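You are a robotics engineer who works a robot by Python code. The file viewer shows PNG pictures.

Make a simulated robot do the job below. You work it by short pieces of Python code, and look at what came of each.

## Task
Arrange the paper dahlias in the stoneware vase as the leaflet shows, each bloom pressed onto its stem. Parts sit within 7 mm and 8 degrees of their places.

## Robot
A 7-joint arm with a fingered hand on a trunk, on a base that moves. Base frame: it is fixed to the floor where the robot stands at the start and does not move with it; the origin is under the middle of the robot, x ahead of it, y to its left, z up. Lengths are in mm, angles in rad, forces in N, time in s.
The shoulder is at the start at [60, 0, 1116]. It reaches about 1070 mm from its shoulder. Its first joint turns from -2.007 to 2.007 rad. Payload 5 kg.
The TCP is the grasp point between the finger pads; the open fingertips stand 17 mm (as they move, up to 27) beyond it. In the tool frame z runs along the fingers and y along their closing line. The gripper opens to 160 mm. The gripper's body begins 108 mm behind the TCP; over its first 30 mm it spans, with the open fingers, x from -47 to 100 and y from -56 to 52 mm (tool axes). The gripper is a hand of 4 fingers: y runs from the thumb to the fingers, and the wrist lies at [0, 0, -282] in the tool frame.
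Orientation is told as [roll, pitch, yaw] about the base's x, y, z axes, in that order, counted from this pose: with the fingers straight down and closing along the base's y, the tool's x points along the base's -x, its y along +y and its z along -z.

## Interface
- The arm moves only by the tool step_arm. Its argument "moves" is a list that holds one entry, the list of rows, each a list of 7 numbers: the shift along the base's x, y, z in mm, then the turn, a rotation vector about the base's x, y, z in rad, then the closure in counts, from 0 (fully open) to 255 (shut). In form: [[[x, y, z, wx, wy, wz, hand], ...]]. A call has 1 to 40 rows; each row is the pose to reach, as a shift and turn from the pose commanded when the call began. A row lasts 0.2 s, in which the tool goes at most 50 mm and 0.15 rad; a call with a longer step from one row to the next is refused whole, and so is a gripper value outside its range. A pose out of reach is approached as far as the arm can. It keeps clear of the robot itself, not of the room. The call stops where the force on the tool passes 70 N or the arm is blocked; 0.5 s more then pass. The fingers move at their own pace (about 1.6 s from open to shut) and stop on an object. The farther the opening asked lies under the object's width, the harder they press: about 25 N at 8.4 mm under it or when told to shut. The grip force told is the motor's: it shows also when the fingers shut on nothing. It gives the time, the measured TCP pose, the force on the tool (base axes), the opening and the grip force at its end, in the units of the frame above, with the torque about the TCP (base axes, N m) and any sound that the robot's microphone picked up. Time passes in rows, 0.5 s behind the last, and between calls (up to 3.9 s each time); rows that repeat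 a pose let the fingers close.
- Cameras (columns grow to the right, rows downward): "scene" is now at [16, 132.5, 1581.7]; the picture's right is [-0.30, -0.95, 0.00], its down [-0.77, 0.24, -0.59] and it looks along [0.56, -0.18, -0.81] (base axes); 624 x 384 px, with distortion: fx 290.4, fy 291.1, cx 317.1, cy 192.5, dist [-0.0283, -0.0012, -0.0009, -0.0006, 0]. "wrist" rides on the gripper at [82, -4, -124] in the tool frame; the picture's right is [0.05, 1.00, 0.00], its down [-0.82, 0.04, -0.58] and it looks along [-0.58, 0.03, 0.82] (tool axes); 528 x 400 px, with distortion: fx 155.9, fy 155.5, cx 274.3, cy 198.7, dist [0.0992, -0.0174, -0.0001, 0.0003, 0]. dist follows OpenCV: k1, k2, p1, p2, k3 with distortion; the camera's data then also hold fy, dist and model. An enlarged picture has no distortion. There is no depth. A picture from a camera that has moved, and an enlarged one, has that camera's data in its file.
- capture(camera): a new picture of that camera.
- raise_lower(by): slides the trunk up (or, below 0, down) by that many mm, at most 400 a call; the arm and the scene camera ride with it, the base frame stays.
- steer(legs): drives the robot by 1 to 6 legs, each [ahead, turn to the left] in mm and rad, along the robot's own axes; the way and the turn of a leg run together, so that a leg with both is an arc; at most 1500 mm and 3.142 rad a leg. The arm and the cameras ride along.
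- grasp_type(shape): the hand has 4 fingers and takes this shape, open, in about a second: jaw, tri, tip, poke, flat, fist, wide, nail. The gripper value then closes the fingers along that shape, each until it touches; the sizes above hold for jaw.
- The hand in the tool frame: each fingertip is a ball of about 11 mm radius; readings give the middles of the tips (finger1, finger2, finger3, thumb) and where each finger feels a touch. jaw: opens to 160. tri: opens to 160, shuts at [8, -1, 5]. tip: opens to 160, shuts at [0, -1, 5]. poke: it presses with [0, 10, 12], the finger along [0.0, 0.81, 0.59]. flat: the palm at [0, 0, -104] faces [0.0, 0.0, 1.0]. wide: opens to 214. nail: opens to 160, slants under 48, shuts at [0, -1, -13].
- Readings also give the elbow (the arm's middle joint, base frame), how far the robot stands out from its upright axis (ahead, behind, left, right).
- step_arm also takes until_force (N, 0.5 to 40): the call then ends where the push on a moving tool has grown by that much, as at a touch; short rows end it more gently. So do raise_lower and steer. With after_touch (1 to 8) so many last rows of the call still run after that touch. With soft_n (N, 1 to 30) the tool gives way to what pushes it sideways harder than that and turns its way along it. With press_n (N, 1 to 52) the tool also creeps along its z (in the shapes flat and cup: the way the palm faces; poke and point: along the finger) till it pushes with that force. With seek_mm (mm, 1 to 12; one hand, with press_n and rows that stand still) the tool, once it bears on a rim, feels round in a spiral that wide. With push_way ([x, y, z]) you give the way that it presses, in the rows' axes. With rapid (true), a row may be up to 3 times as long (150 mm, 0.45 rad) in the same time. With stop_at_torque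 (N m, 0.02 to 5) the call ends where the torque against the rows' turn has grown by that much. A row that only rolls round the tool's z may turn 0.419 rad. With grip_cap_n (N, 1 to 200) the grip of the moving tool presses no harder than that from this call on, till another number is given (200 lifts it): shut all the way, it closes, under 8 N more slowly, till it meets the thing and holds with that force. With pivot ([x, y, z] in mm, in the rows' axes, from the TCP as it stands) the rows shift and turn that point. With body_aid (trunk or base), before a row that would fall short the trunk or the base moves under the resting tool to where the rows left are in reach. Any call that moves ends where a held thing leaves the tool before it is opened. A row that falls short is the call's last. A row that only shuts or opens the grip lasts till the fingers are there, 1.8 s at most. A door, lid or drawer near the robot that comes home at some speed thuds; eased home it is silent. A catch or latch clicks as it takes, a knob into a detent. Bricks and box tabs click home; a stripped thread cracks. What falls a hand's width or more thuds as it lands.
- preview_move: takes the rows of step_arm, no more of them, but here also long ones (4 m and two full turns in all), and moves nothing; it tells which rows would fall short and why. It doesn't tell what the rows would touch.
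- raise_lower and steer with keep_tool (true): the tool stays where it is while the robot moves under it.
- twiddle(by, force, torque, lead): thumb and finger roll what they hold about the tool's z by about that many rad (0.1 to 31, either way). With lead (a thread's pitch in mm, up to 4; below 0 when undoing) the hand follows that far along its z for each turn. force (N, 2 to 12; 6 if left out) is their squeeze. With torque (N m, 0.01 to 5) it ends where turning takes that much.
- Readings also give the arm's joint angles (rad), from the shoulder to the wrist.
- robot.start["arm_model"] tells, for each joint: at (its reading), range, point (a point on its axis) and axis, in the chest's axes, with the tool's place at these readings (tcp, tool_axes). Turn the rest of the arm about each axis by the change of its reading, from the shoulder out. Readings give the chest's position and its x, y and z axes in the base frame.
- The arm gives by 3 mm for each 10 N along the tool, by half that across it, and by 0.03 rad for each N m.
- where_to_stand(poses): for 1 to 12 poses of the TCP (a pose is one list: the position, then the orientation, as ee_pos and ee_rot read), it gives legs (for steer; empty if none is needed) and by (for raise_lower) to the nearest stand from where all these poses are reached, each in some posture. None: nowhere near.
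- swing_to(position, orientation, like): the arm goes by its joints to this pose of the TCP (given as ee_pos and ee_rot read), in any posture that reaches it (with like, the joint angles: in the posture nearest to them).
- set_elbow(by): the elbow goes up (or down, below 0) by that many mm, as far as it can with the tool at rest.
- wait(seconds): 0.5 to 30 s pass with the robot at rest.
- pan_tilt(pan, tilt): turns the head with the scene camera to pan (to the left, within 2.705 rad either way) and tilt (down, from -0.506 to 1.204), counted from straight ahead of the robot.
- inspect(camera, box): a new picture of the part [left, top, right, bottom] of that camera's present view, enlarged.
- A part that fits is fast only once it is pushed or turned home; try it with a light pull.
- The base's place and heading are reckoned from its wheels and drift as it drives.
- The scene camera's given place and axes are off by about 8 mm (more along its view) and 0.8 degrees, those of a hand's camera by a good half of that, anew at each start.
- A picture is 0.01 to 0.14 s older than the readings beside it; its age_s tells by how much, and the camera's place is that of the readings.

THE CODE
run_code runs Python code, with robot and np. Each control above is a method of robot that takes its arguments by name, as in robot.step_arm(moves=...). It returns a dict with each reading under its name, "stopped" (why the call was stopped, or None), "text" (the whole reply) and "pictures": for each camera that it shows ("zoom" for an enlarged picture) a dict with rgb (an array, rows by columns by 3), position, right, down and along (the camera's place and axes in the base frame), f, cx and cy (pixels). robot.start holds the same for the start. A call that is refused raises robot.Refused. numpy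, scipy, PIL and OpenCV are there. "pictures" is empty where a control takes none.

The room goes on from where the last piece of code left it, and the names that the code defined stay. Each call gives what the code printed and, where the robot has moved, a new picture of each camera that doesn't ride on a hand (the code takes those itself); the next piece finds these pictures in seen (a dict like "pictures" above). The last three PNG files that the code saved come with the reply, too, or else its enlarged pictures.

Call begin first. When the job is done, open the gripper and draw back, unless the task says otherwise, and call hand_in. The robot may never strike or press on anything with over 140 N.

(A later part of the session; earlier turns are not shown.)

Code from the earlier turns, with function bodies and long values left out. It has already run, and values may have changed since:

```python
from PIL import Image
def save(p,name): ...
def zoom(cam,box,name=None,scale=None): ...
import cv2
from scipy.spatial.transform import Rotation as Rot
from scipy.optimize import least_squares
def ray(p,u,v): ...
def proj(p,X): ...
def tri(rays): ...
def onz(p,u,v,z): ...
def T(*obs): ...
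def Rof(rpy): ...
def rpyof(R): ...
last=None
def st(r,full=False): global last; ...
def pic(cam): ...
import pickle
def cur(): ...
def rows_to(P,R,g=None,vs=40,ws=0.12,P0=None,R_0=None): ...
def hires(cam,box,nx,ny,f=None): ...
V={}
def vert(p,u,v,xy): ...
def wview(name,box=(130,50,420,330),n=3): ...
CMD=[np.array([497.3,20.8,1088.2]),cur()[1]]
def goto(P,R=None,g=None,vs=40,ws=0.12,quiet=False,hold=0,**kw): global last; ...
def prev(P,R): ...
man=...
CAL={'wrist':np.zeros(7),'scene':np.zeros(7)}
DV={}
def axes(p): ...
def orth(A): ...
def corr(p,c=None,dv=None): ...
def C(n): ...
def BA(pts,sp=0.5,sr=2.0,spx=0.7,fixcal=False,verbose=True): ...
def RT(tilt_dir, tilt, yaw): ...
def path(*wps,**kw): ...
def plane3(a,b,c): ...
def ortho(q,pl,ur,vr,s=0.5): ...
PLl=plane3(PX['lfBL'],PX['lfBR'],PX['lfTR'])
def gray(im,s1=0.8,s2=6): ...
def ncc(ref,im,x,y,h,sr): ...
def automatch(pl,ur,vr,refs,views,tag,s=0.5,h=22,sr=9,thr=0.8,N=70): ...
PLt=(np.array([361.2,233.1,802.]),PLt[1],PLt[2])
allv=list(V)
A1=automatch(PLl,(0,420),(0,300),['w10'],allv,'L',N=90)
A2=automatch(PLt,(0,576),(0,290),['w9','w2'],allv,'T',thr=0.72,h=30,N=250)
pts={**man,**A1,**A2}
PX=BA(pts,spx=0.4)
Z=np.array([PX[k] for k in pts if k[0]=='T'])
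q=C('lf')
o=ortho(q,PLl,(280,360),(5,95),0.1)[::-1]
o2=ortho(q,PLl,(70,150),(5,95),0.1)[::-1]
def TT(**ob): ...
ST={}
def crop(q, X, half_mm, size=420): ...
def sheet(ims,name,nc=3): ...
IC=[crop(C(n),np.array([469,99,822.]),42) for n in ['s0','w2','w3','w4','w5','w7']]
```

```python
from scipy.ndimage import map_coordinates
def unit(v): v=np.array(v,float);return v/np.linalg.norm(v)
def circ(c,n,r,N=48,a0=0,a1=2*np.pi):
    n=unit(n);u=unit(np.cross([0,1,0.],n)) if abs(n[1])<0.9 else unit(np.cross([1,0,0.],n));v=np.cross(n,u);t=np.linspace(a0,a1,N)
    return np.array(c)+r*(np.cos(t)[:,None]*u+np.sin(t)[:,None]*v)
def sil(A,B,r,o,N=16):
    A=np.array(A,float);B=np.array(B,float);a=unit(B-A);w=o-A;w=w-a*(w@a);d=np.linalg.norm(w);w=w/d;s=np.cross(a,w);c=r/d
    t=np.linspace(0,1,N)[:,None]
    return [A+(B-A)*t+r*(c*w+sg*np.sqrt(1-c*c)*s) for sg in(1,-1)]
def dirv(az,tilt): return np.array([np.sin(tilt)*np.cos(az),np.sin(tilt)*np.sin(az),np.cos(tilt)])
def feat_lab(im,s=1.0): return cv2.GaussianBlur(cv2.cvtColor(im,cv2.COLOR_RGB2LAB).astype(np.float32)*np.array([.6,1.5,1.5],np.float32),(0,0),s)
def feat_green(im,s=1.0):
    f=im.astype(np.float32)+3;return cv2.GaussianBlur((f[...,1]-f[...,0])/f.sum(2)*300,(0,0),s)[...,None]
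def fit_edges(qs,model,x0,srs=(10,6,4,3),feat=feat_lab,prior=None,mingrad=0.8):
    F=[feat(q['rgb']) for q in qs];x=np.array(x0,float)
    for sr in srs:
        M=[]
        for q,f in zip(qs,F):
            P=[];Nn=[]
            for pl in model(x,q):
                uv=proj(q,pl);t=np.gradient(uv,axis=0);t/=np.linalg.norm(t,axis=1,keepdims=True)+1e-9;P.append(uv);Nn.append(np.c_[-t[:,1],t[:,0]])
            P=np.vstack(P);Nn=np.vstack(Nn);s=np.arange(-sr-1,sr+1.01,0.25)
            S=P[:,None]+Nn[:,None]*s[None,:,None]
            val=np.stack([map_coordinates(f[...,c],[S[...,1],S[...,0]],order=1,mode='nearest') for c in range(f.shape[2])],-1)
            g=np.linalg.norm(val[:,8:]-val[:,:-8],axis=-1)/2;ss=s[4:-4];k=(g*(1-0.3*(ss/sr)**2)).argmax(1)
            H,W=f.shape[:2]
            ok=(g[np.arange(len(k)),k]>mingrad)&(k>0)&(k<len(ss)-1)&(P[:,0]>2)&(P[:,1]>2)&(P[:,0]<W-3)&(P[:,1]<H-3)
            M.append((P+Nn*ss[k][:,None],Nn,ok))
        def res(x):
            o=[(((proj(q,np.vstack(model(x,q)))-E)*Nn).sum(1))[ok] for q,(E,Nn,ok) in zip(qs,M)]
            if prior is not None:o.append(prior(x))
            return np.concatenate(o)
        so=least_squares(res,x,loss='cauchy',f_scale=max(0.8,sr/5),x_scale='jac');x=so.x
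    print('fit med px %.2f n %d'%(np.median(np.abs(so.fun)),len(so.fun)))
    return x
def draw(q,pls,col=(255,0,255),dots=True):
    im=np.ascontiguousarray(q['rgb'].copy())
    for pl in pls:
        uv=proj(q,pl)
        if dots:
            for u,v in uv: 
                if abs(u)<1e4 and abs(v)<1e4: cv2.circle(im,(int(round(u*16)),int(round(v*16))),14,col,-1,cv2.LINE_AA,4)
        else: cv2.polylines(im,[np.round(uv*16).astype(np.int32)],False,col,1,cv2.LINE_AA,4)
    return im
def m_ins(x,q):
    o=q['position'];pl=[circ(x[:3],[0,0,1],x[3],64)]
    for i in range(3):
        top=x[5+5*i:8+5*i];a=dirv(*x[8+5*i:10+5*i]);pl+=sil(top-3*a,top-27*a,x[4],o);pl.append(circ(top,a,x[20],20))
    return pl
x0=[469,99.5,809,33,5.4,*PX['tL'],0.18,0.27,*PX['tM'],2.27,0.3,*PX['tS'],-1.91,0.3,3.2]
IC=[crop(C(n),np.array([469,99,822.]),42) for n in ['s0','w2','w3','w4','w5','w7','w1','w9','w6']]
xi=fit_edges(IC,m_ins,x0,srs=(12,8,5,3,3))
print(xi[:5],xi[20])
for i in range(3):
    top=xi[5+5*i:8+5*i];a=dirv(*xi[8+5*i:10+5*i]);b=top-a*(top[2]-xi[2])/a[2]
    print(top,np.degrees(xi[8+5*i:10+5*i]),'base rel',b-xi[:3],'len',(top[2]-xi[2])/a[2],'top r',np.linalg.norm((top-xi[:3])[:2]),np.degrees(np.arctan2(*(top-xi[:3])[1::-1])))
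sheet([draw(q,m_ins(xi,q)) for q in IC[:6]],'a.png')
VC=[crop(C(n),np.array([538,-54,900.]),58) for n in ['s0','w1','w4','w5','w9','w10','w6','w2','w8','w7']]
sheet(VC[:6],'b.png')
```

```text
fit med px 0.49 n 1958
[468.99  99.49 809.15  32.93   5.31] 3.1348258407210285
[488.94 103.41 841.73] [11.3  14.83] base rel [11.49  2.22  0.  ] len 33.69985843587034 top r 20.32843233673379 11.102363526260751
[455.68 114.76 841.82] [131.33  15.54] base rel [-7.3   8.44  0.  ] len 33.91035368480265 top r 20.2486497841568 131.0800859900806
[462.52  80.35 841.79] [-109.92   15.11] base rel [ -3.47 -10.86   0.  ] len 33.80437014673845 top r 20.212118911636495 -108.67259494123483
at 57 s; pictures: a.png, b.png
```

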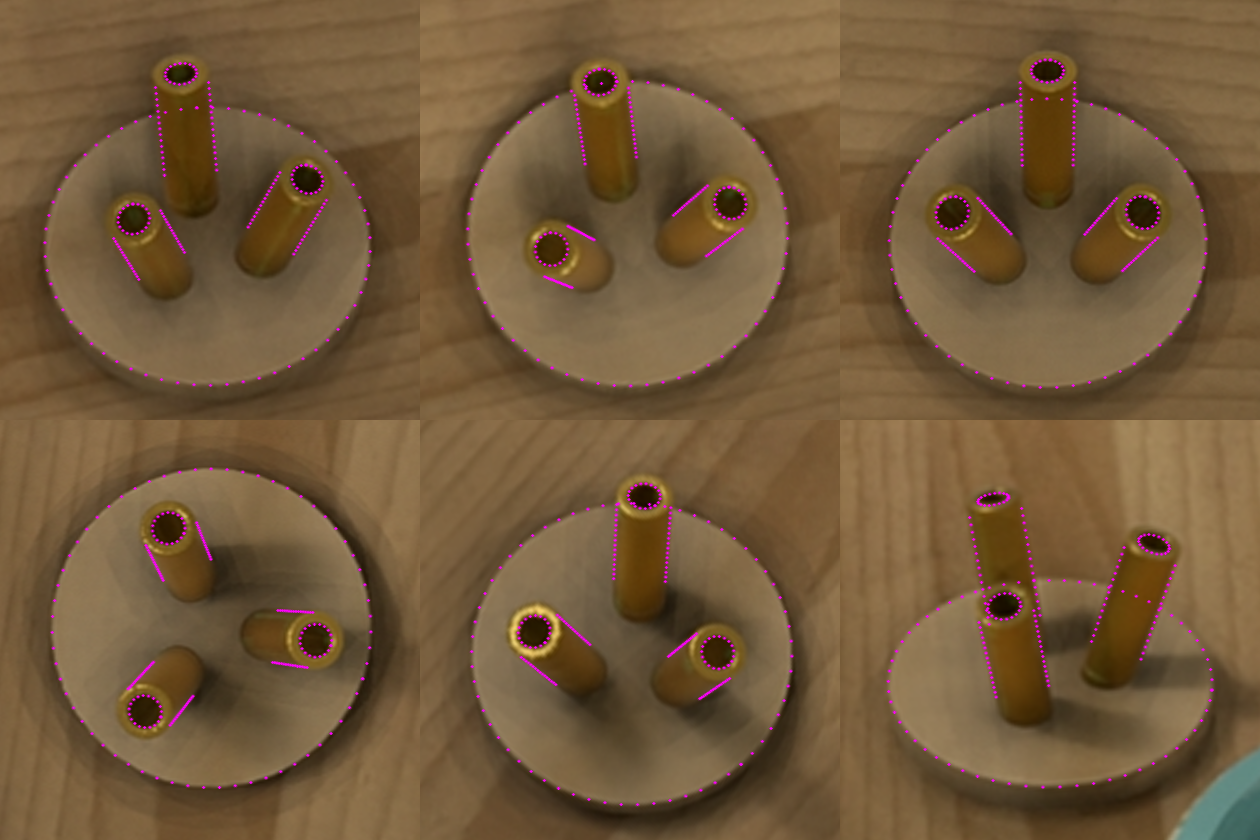

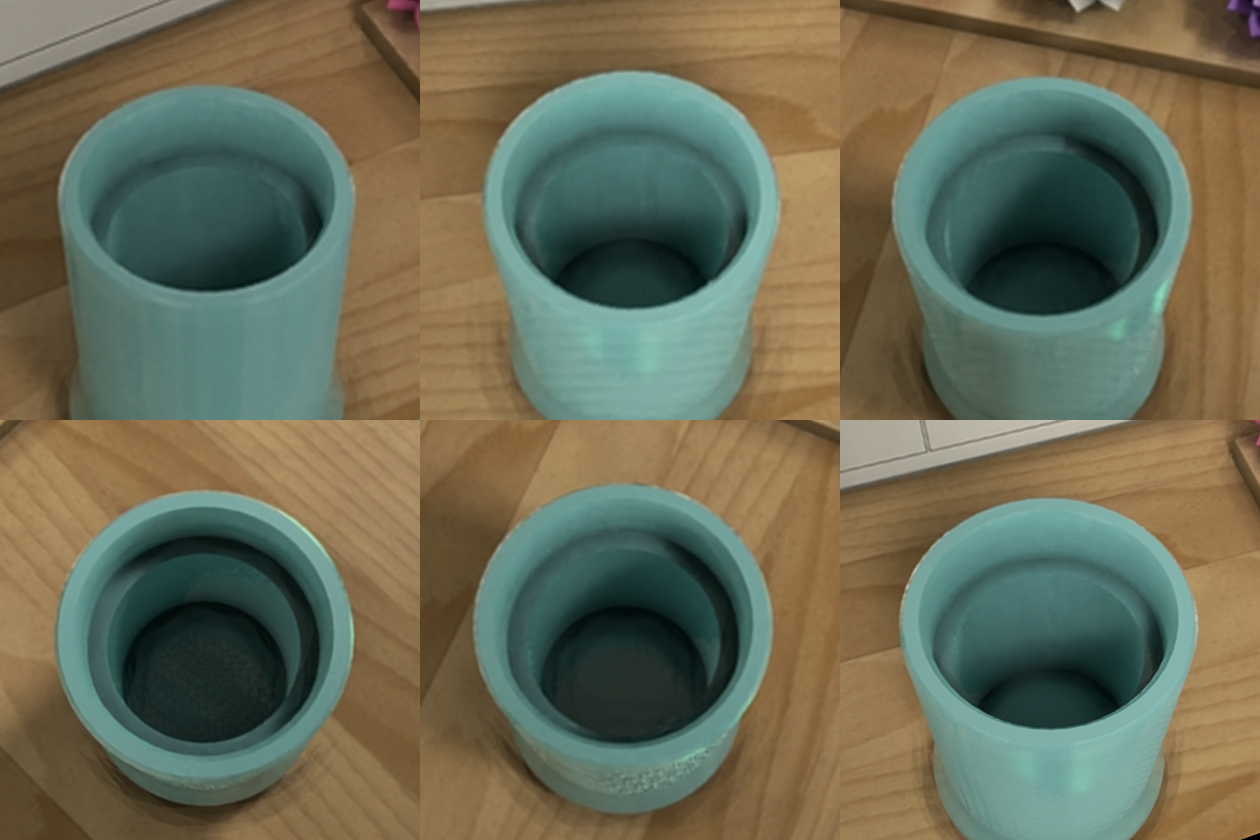

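```python
def m_vase(x,q):
    o=q['position'];az=np.arctan2(o[1]-x[1],o[0]-x[0]);Z=[0,0,1]
    return [circ(x[:3],Z,x[3],64),circ(x[:3]-[0,0,1],Z,x[4],32,az+np.pi/2,az+1.5*np.pi),circ([x[0],x[1],x[5]],Z,x[3],32,az+2.1,az+4.2),circ([x[0],x[1],x[5]],Z,x[6],32,az+2.1,az+4.2)]
c=tri([ray(VC[0],206,196),ray(VC[1],211,197),ray(VC[2],202,207),ray(VC[3],204,211),ray(VC[4],204,201)]);print(c)
xv=fit_edges(VC,m_vase,[*c[0],35,40,c[0][2]-22,30],srs=(10,7,5,3,3),mingrad=0.4);print(xv)
sheet([draw(q,m_vase(xv,q)) for q in VC[:6]],'a.png')
def m_stem(x,q):
    A=np.array([x[0],x[1],845.]);B=np.array([x[2],x[3],x[5]]);return sil(A,B-[0,0,2],x[4],q['position'],40)
SX={}
for k in 'SML':
    mid=(ST[k+'top']+ST[k+'hole'])/2
    qs=[crop(C(n),mid,(ST[k+'top'][2]-842)/2+15,700) for n in ['s0','w1','w3','w6','w7','w10']]
    x=fit_edges(qs,m_stem,[*ST[k+'hole'][:2],*ST[k+'top'][:2],3,ST[k+'top'][2]],srs=(6,4,3),feat=feat_green,prior=lambda x:[(x[5]-ST[k+'top'][2])*10]);print(k,x);SX[k]=x
BC=[crop(C(n),PX[k],38) for n,k in [('w8','purple'),('w8','pink'),('s0','purple'),('w2','pink'),('w9','white'),('w4','purple')]]
sheet(BC,'b.png')
```

```text
(array([540.11, -53.93, 902.77]), [0.4786036879425664, 0.5039606256994131, 1.2934985377344086, 0.33177081395657937, 0.6275437468744034])
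fit med px 0.53 n 1543
[540.47 -53.96 905.31  35.29  40.5  883.61  27.91]
fit med px 0.70 n 428
S [597.34  91.71 597.33  91.6    2.64 909.94]
fit med px 0.57 n 472
M [575.71 219.84 575.92 219.78   2.53 949.57]
fit med px 0.46 n 470
L [586.44 155.82 586.79 155.79   2.59 989.32]
at 57 s; pictures: a.png, b.png
```

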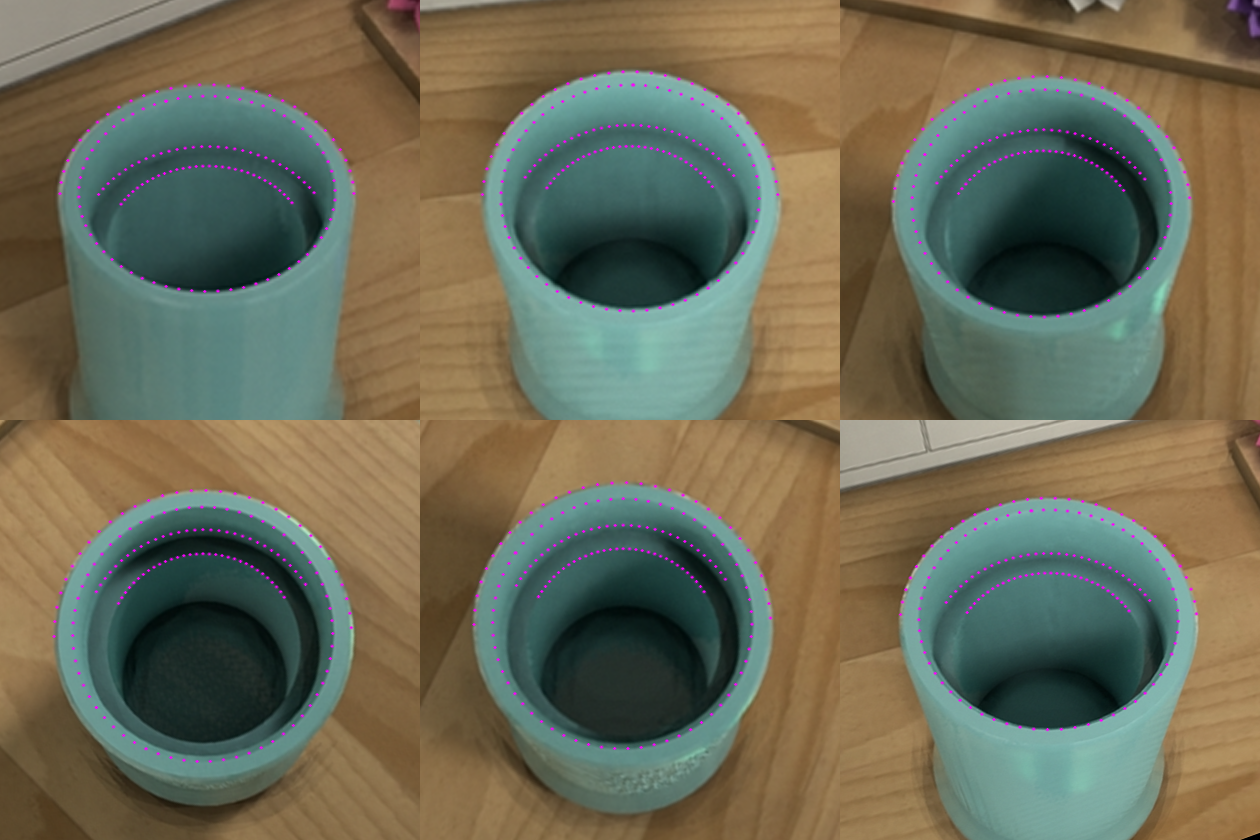

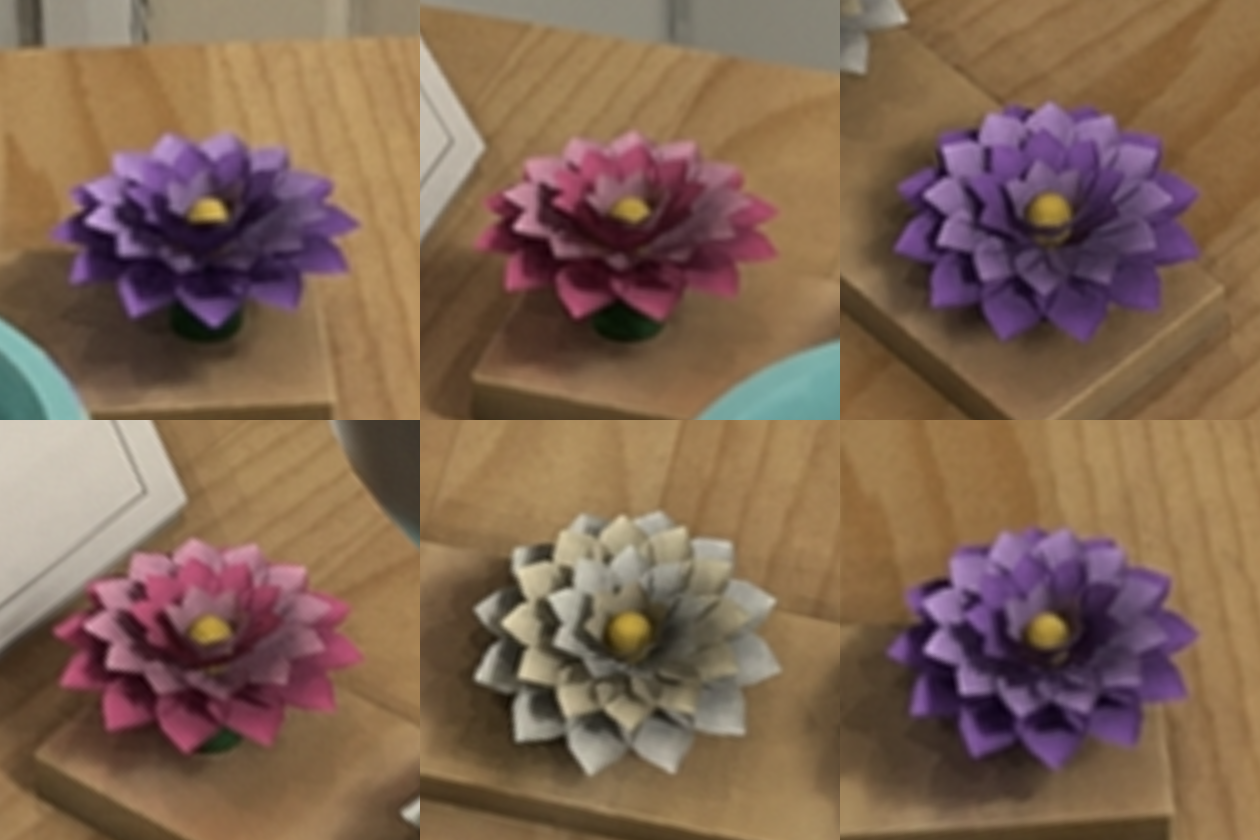

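```python
path(([470,20,1060],Rof([0,0,0.19])),quiet=True)
st(robot.grasp_type(shape='tip'))
goto(CMD[0],g=215,hold=1,quiet=True)
axL=dirv(np.radians(11.2),np.radians(15));topL=xi[5:8]
G=topL-axL*7/axL[2];print(G)
Rg=Rof([0,0,np.radians(11.2)])
PIN=np.array([0,-1.3,5.2])
Pg=G-Rg@PIN;print(Pg)
goto(Pg+[0,0,120],Rg,quiet=True)
goto(Pg+[0,0,35],Rg,hold=2,vs=25)
def wz(box=(225,150,325,230)):
    p=robot.inspect(camera='wrist',box=list(box))['pictures']['zoom'];p['cam']='wrist';p['ee']=(list(last['ee_pos']),list(last['ee_rot']));return corr(p)
def sz(X,half=25):
    s=pic('scene');s['cam']='scene';u,v=proj(s,X)[0]
    p=robot.inspect(camera='scene',box=[int(max(0,u-half*1.6)),int(max(0,v-half)),int(min(624,u+half*1.6)),int(min(384,v+half))])['pictures']['zoom'];p['cam']='scene';return corr(p)
def tipsW():
    P,R=cur();return P+np.array(last['fingertips'])@R.T
def ball(q,c,r): return circ(c,c-q['position'],r,40)
def show(im,name,s=2):
    im=im['rgb'] if isinstance(im,dict) else im
    Image.fromarray(im).resize((int(im.shape[1]*s),int(im.shape[0]*s)),Image.LANCZOS).save(name)
print(last['fingertips'])
q=wz();tw=tipsW()
show(draw(q,[ball(q,tw[1],11),ball(q,tw[3],11)]+m_ins(xi,q)),'a.png')
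q=sz(G+[0,0,20],30);show(draw(q,[ball(q,tw[1],11),ball(q,tw[3],11)]+m_ins(xi,q)),'b.png')
```

```text
pos [471.3, 17.8, 1061.1] rot [-0.002, 0.001, 0.188] F [-0.4, 1.1, 0.3] T [-0.04, -0.02, 0.01] gap 160.1 gf 0.1 stop None
[487.1  103.04 834.73]
[486.84 104.32 839.93]
pos [485.1, 105.0, 873.3] rot [-0.003, 0.002, 0.187] F [2.0, 0.4, 0.4] T [0.01, 0.0, -0.02] gap 25.4 gf 0.0 stop None
   err [-1.74  0.68 -1.63] mrad [-3.33  1.39 -8.47] q [0.124, 0.424, 0.415, 2.15, -0.48, 0.724, -1.449]
[[30.1, 124.3, -15.3], [0.6, 22.4, 6.0], [-30.3, 125.0, -14.6], [-0.3, -25.1, 3.4]]
at 65 s; pictures: scene, a.png, b.png
```

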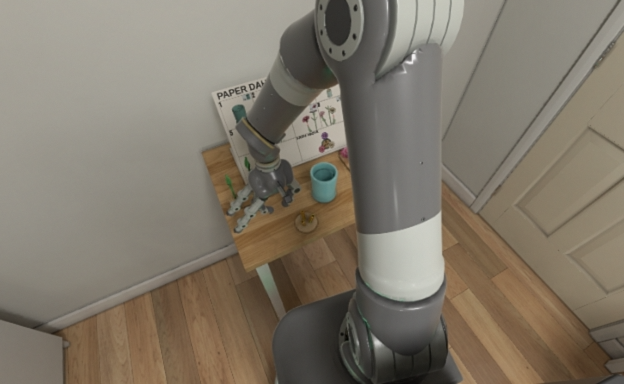

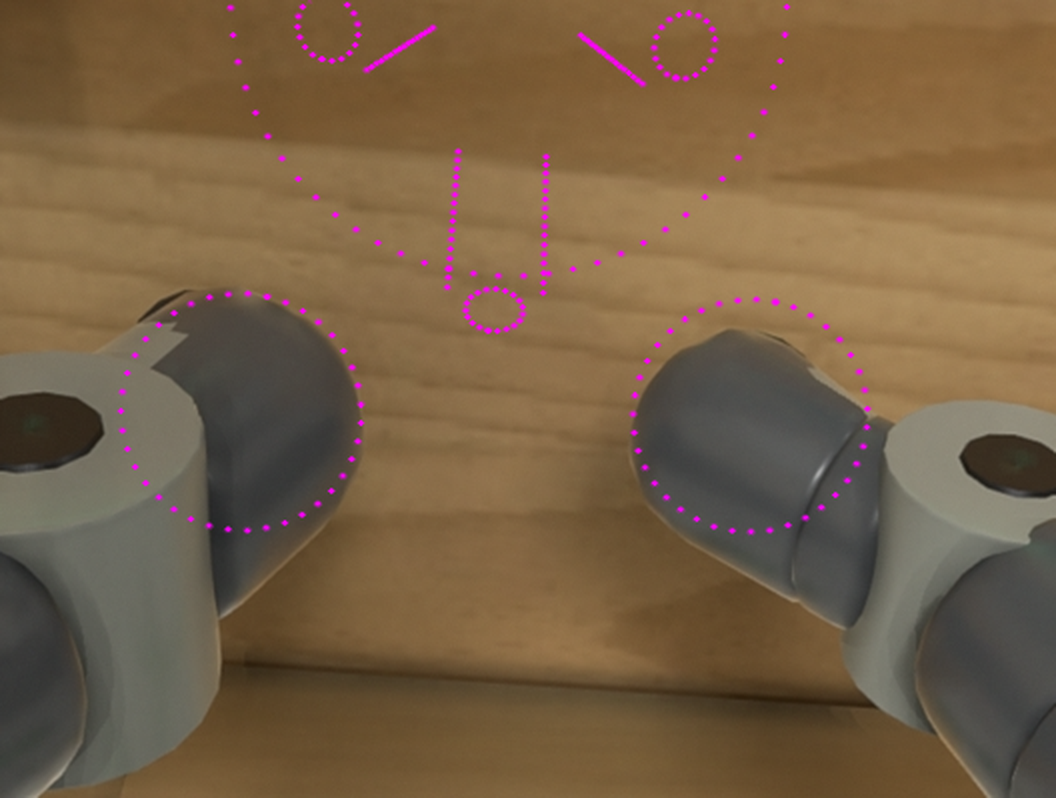

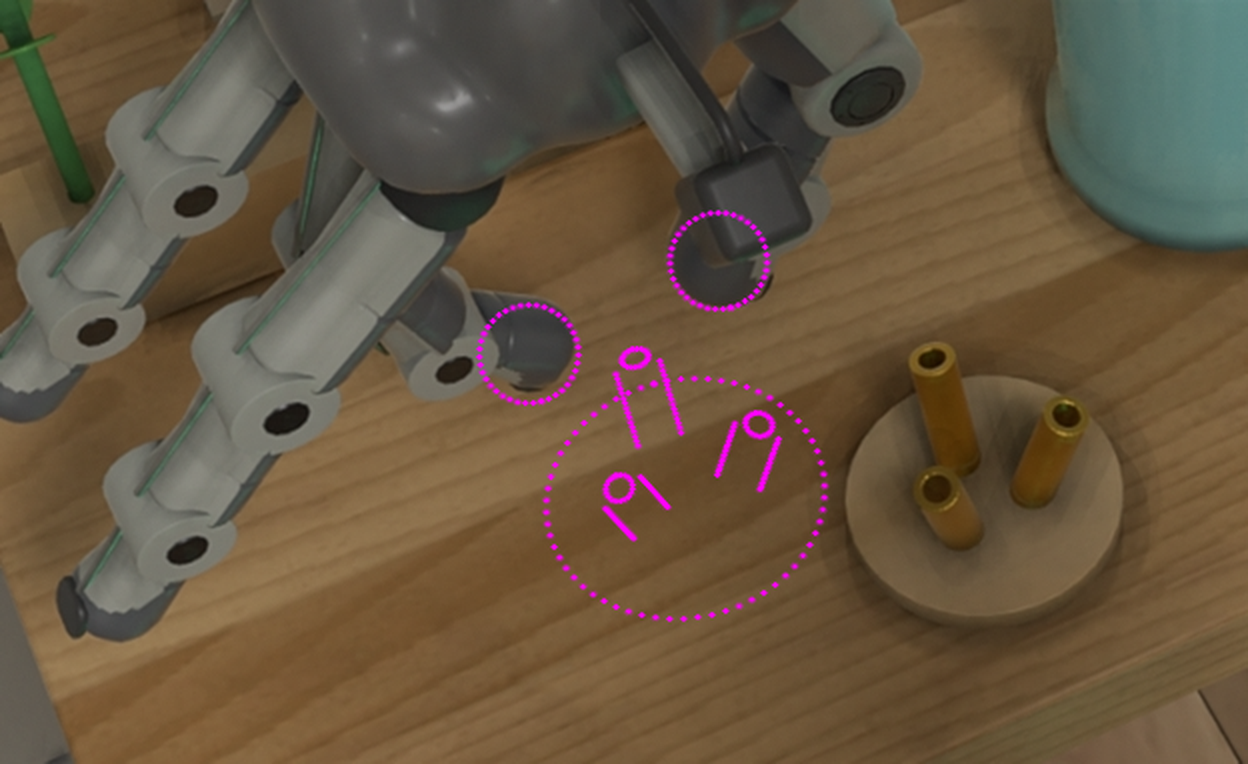

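```python
print(last['text'])
goto(CMD[0]+[0,0,60],hold=2)
def sview(name,X,half,n=2):
    s=pic('scene');u,v=proj(s,X)[0]
    V[name]=hires('scene',[max(0,u-half*1.6),max(0,v-half),min(624,u+half*1.6),min(384,v+half)],n,n);return C(name)
q=sview('s1',np.array([540,0,840.]),62)
pl=m_vase(xv,q)+m_ins(xi,q)+[circ(PX[k],[0,0,1],4,12) for k in('purple','white','pink')]+sum([m_stem(SX[k],q) for k in 'SML'],[])
show(draw(q,pl),'a.png',1)
wview('w11',box=(130,70,380,290));show(draw(C('w11'),pl),'b.png',1)
```

```text
time_s: 64.9
ee_pos: [485.1, 105.0, 873.3]
ee_rot: [-0.003, 0.002, 0.187]
force: [2.0, 0.4, 0.4]
mean force: [0.21, -0.14, -0.59]
torque: [0.01, 0.0, -0.02]
finger_gap: 25.4
grasp_force: 0.0
shape: tip
fingertips: [[30.1, 124.3, -15.3], [0.6, 22.4, 6.0], [-30.3, 125.0, -14.6], [-0.3, -25.1, 3.4]]
joint angles: [0.124, 0.424, 0.415, 2.15, -0.48, 0.724, -1.449]
elbow: [251.9, -5.5, 1453.6]
joints allow a turn about the tool's z of: [6.283, -1.92]
trunk travel left (down, up): [-725.0, 265.0]
robot x, y, heading: [-1.9, 2.1, -0.001]
stands out: [550.0, 302.0, 345.0, 345.0]
chest position: [0.6, -0.6, 1115.1]
chest axes: [[1.0, 0.0, -0.0002], [0.0, 1.0, -0.0001], [0.0002, 0.0001, 1.0]]
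head pan, tilt: [-0.307, 0.937]
pos [487.9, 104.6, 933.9] rot [-0.003, 0.002, 0.189] F [-0.6, -0.3, 0.4] T [0.02, 0.02, 0.01] gap 25.4 gf 0.1 stop None
   err [ 1.06  0.28 -1.03] mrad [-3.33  1.39 -6.47] q [0.176, 0.305, 0.466, 2.117, -0.435, 0.887, -1.576]
at 66 s; pictures: scene, a.png, b.png
```

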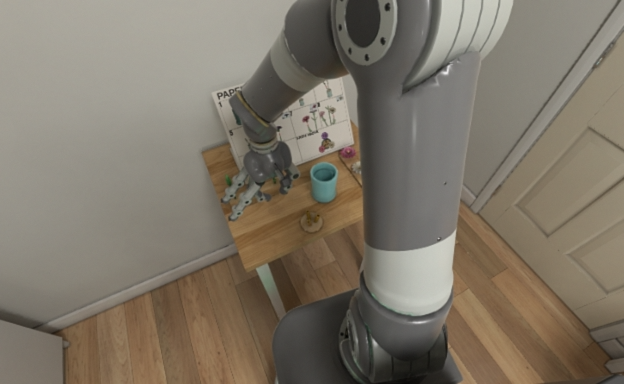

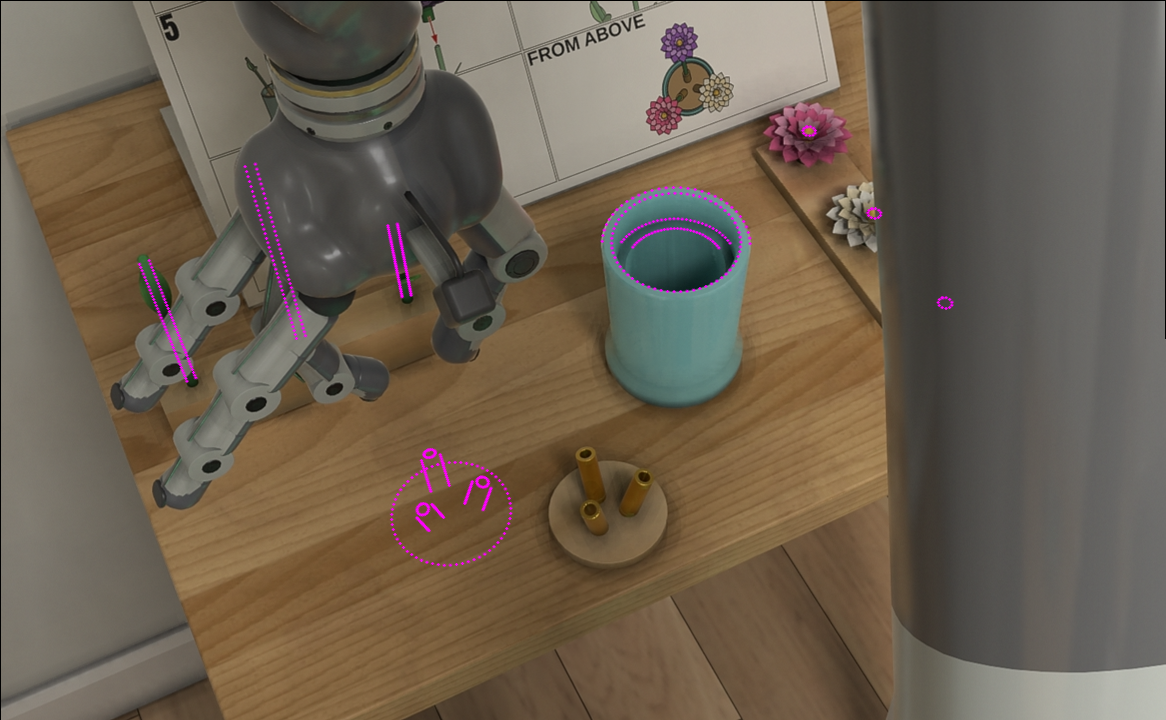

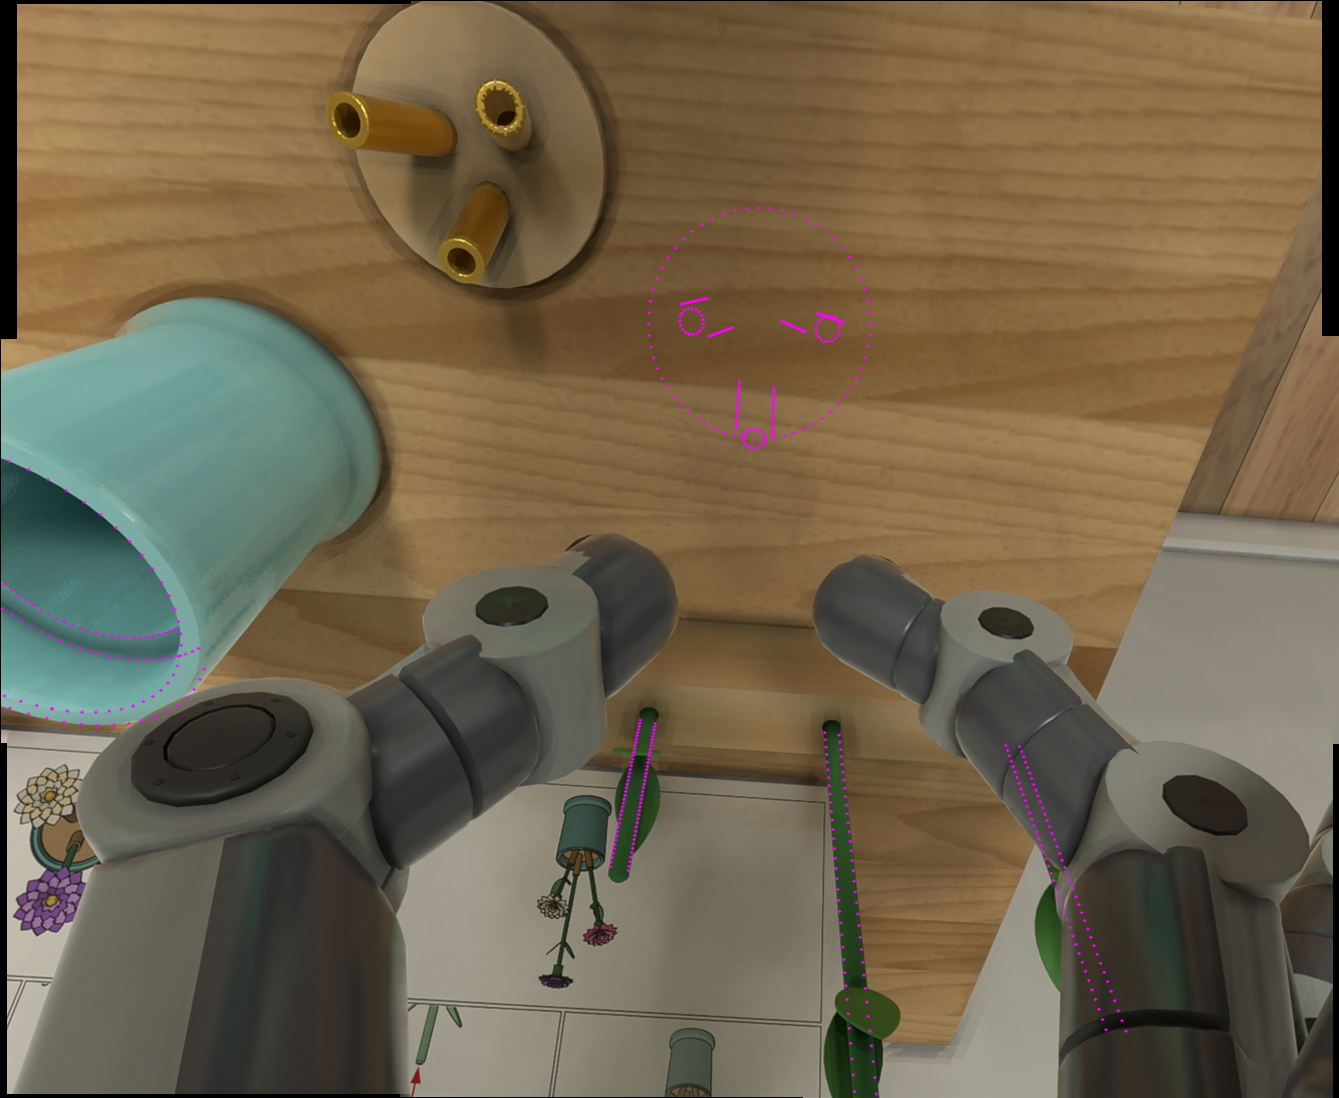

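```python
TILT=np.radians(15.1)
def ins_geo(x):
    # x: disc-top centre (3), yaw, tilt x, tilt y
    Q=Rot.from_rotvec([x[4],x[5],0]).as_matrix()@Rot.from_rotvec([0,0,x[3]]).as_matrix();out=[]
    for i in range(3):
        az=i*2*np.pi/3;out.append((x[:3]+Q@np.array([20.27*np.cos(az),20.27*np.sin(az),32.62]),Q@dirv(az,TILT)))
    return out,Q
def m_ins2(x,q,disc=True,which=(0,1,2)):
    tubes,Q=ins_geo(x);pl=[circ(x[:3],Q[:,2],32.93,64)] if disc else []
    for i in which:
        top,a=tubes[i];pl+=sil(top-3*a,top-25*a,5.31,q['position']);pl.append(circ(top,a,3.14,24))
    return pl
st(robot.wait(seconds=4))
q2=sview('s2',np.array([450,10,820.]),14,1)
tops=[TT(s1=a,w11=b) for a,b in [((586,454),(463,261)),((590,510),(501,106)),((643,478),(347,119))]];print(tops)
c=np.mean([t[0] for t in tops],0);d=tops[0][0]-c
x0=[c[0],c[1],809.15,np.arctan2(d[1],d[0]),0,0]
qs=[crop(C(n),c-[0,0,15],45) for n in('s1','w11')]
xI=fit_edges(qs,m_ins2,x0,prior=lambda x:[x[4]*3000,x[5]*3000]);print(xI[:3],np.degrees(xI[3:]))
qs.append(crop(q2,c-[0,0,15],45));sheet([draw(q,m_ins2(xI,q)) for q in qs],'a.png')
```

```text
pos [487.7, 104.4, 934.0] rot [-0.003, 0.002, 0.187] F [-0.4, -0.3, 1.0] T [0.0, -0.02, 0.01] gap 25.4 gf 0.0 stop None
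[(array([462.79,  22.4 , 840.85]), array([0.3, 0.3])), (array([427.85,  30.21, 841.91]), array([0., 0.])), (array([438.53,  -2.95, 842.  ]), array([0.4, 0.4]))]
fit med px 0.48 n 458
[443.1   16.62 809.81] [17.92  0.01  0.  ]
at 70 s; pictures: scene, a.png
```

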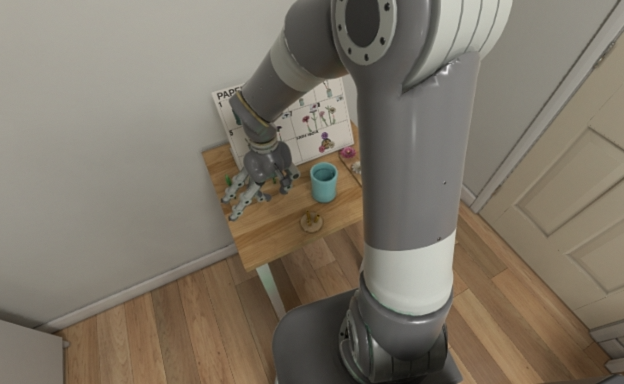

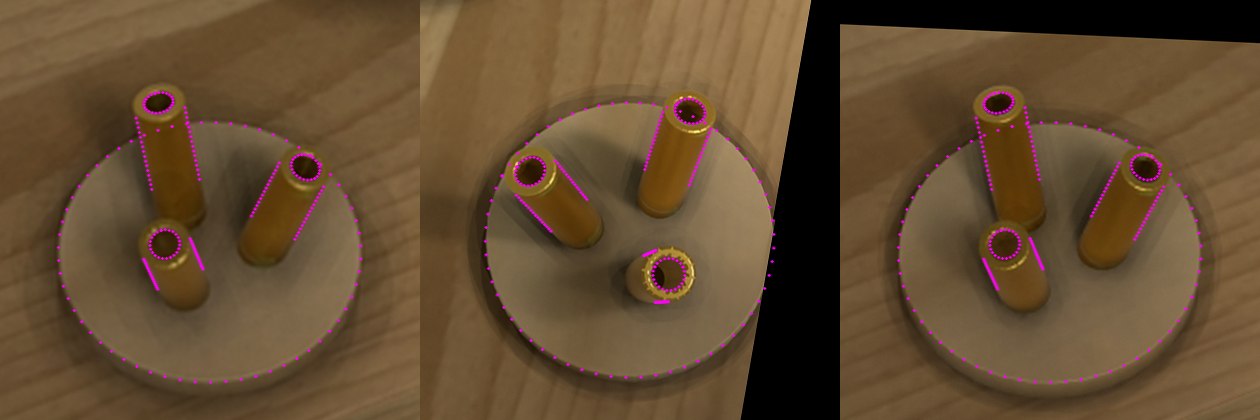

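```python
tubes,Q=ins_geo(xI);top,a=tubes[1]
G=top-a*7/a[2]-[0,0,0.3];yawg=xI[3]+2*np.pi/3-np.pi
Rg=Rof([0,0,yawg]);Pg=G-Rg@PIN;print(G,Pg,np.degrees(yawg))
goto([Pg[0],Pg[1],935],Rg,quiet=True,vs=25)
goto(Pg+[0,0,32],Rg,hold=2,vs=20)
q=wz((215,120,335,230));qs=sz(G+[0,0,10],22);tw=tipsW()
x=fit_edges([crop(q,G-[0,0,10],42),crop(qs,G-[0,0,10],42)],m_ins2,xI,srs=(6,4,3),prior=lambda x:[x[4]*3000,x[5]*3000]);print(x[:3],np.degrees(x[3:]))
show(draw(q,[ball(q,tw[1],11),ball(q,tw[3],11)]+m_ins2(xI,q)),'a.png')
show(draw(qs,[ball(qs,tw[1],11),ball(qs,tw[3],11)]+m_ins2(xI,qs)),'b.png')
```

```text
[429.46  28.94 835.13] [430.33  29.91 840.33] -42.080764282595844
pos [429.8, 32.1, 870.9] rot [-0.006, 0.002, -0.734] F [-0.1, -0.3, -0.1] T [-0.01, 0.0, -0.02] gap 25.4 gf 0.0 stop None
   err [-0.53  2.19 -1.43] mrad [-3.11  5.5   0.45] q [0.162, 0.293, 0.267, 2.346, -0.312, 0.606, -0.761]
fit med px 0.53 n 380
[443.4   16.56 809.07] [17.6  -0.01 -0.  ]
at 73 s; pictures: scene, a.png, b.png
```

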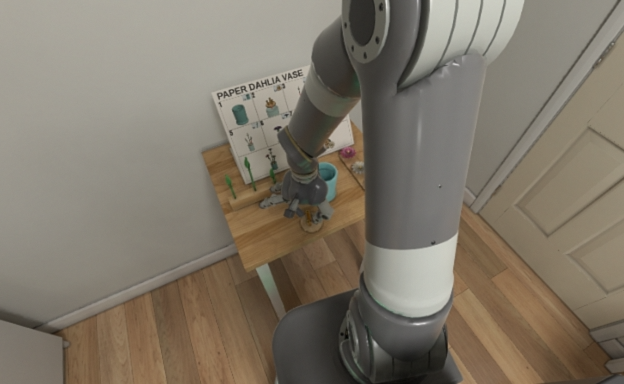

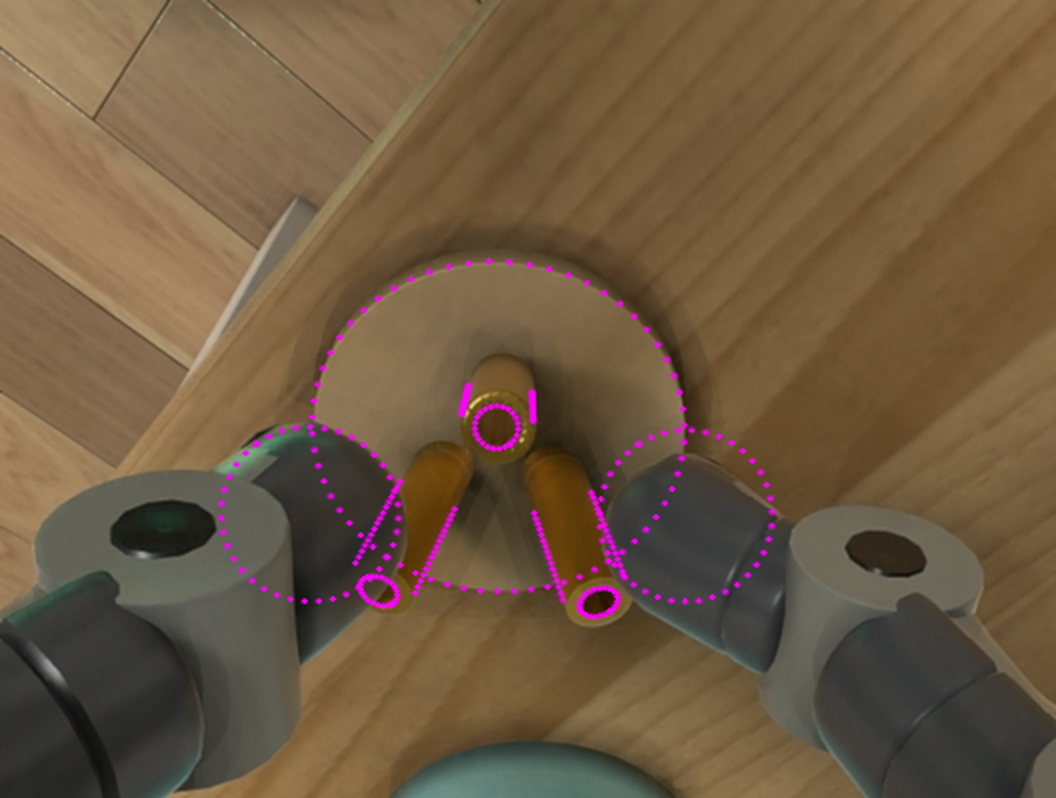

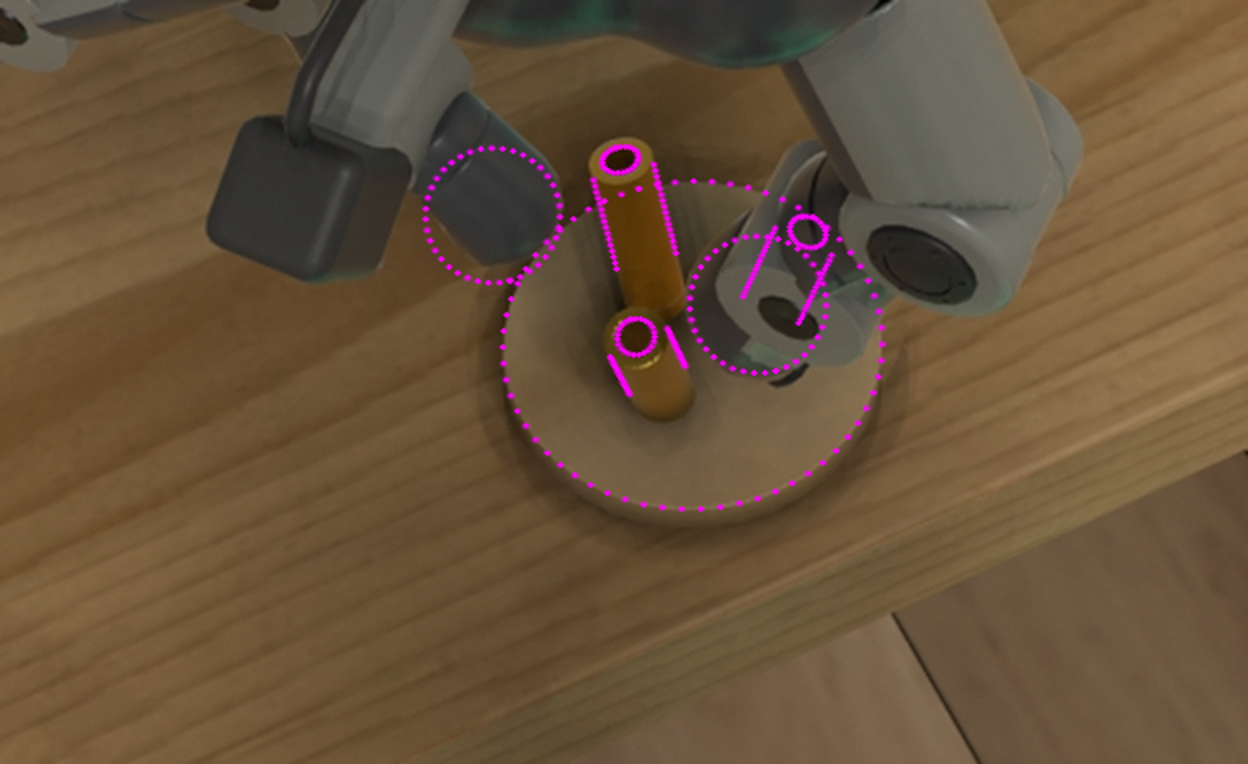

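```python
def servo(P,R=None,tol=0.5,n=4,rot=True,gain=0.8):
    P=np.array(P,float)
    for i in range(n):
        P1,R1=cur();e=P-P1;ea=Rot.from_matrix((R if R is not None else R1)@R1.T).as_rotvec()
        if np.linalg.norm(e)<tol and (not rot or np.linalg.norm(ea)<0.006):break
        goto(CMD[0]+gain*e,Rot.from_rotvec(gain*ea*(1 if rot else 0)).as_matrix()@CMD[1],quiet=True,hold=1)
    P1,R1=cur();print('servo',i,'err',P1-P,'cmd-meas',CMD[0]-P1, 'mrad',Rot.from_matrix(R1@(R if R is not None else R1).T).as_rotvec()*1e3)
xI=x;tubes,Q=ins_geo(xI);top,a=tubes[1];G=top-a*7/a[2];Pg=G-Rg@PIN
goto(Pg,Rg,vs=6,hold=1,until_force=4)
servo(Pg,Rg)
q=wz((215,120,335,230));qs=sz(G+[0,0,10],22);tw=tipsW()
show(draw(q,[ball(q,tw[1],11),ball(q,tw[3],11)]+m_ins2(xI,q)),'a.png')
print((tw[1]+tw[3])/2,G)
```

```text
pos [432.4, 30.6, 839.8] rot [-0.006, 0.002, -0.734] F [-0.5, -0.6, 1.3] T [-0.06, 0.0, 0.0] gap 25.4 gf 0.1 stop None
   err [ 1.7   0.68 -0.09] mrad [-3.11  5.5   0.45] q [0.134, 0.375, 0.234, 2.351, -0.335, 0.508, -0.695]
servo 3 err [-0.3  -1.32 -0.69] cmd-meas [ 0.22 -0.21 -0.05] mrad [-1.56  2.75  0.45]
[429.37  27.69 834.5 ] [429.83  28.96 834.69]
at 77 s; pictures: scene, a.png
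```

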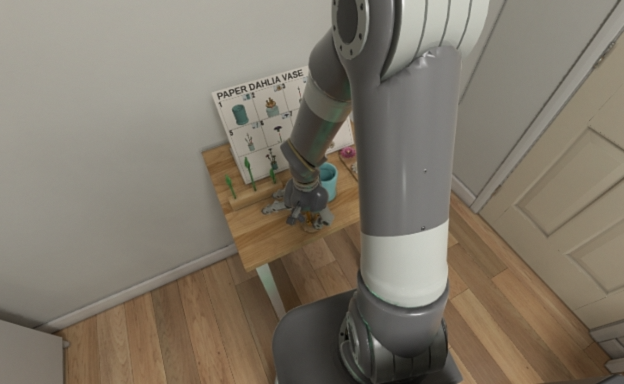

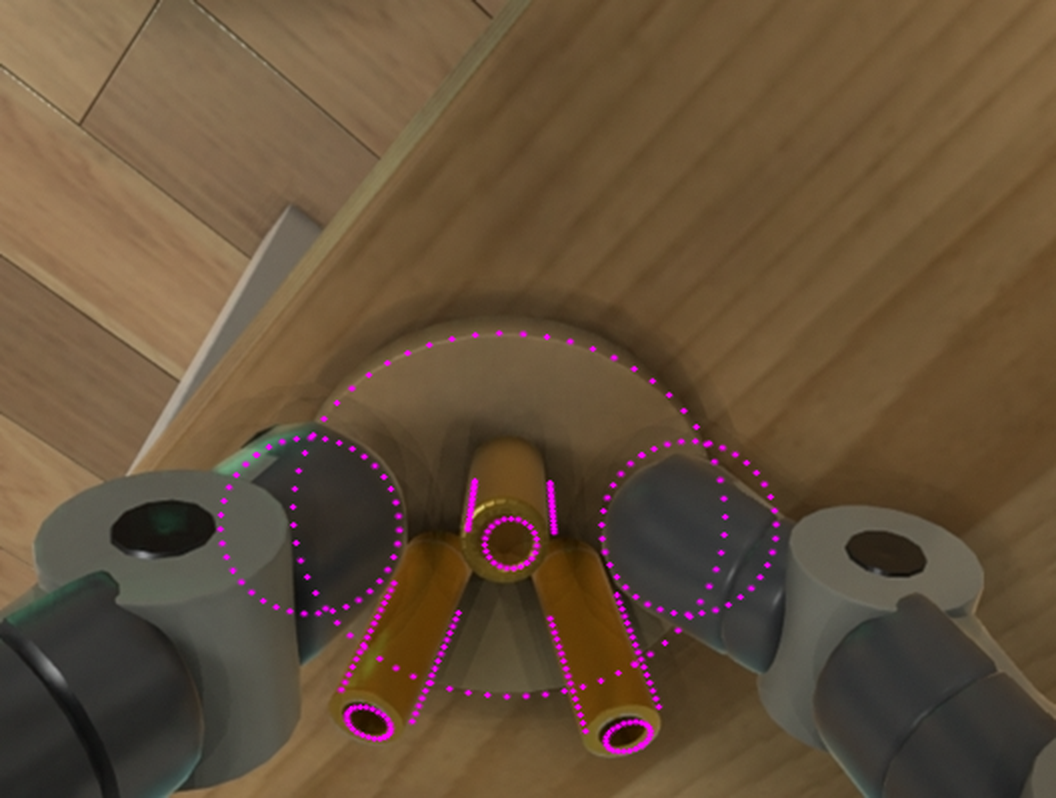

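```python
r=goto(CMD[0],g=255,hold=3,grip_cap_n=16);print(r['text'])
goto(CMD[0]+[0,0,25],vs=6,hold=2)
def fit_held(x0,srs=(10,6,4,3)):
    q=wz((215,130,335,250));qs=sz(x0[:3]+[0,0,15],22)
    cs=[crop(q,x0[:3]+[0,0,15],44),crop(qs,x0[:3]+[0,0,15],44)]
    x=fit_edges(cs,m_ins2,x0,srs=srs);print(x[:3],np.degrees(x[3:]))
    show(np.hstack([draw(c,m_ins2(x,c)) for c in cs]),'a.png',1.5);return x
x0=xI.copy();x0[2]+=25
xH=fit_held(x0)
```

```text
pos [430.2, 28.7, 839.3] rot [-0.003, 0.001, -0.734] F [-0.2, 0.3, 0.4] T [-0.01, 0.0, 0.02] gap 7.8 gf 7.2 stop None
   err [-0.42  0.31  0.15] mrad [-2.5  10.07  1.87] q [0.138, 0.372, 0.232, 2.354, -0.333, 0.503, -0.696]
time_s: 79.0
ee_pos: [430.2, 28.7, 839.3]
ee_rot: [-0.003, 0.001, -0.734]
force: [-0.2, 0.3, 0.4]
mean force: [-0.11, 0.16, 0.29]
torque: [-0.01, 0.0, 0.02]
finger_gap: 7.8
grasp_force: 7.2
shape: tip
fingertips: [[30.1, 97.5, 3.6], [-0.2, 12.9, 6.5], [-30.7, 99.1, 2.6], [0.5, -16.1, 4.3]]
touch: [-, [2.1, 4.9, 6.6], -, [1.7, -4.9, 5.2]]
joint angles: [0.138, 0.372, 0.232, 2.354, -0.333, 0.503, -0.696]
elbow: [237.5, -14.2, 1463.5]
joints allow a turn about the tool's z of: [5.585, -2.967]
trunk travel left (down, up): [-725.0, 265.0]
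robot x, y, heading: [-1.9, 2.1, -0.001]
stands out: [536.0, 302.0, 345.0, 345.0]
chest position: [0.5, -0.6, 1115.1]
chest axes: [[1.0, 0.0, 0.0], [0.0, 1.0, -0.0001], [0.0, 0.0001, 1.0]]
head pan, tilt: [-0.307, 0.937]
pos [429.1, 28.2, 865.3] rot [-0.003, 0.001, -0.734] F [1.0, -0.2, 0.2] T [0.0, 0.03, 0.01] gap 7.7 gf 7.3 stop None
   err [-1.52 -0.19  1.15] mrad [-2.5  10.07  1.87] q [0.164, 0.304, 0.262, 2.353, -0.314, 0.581, -0.754]
fit med px 0.66 n 356
[440.28  17.79 831.97] [16.45  3.04  4.15]
at 81 s; pictures: scene, a.png
```

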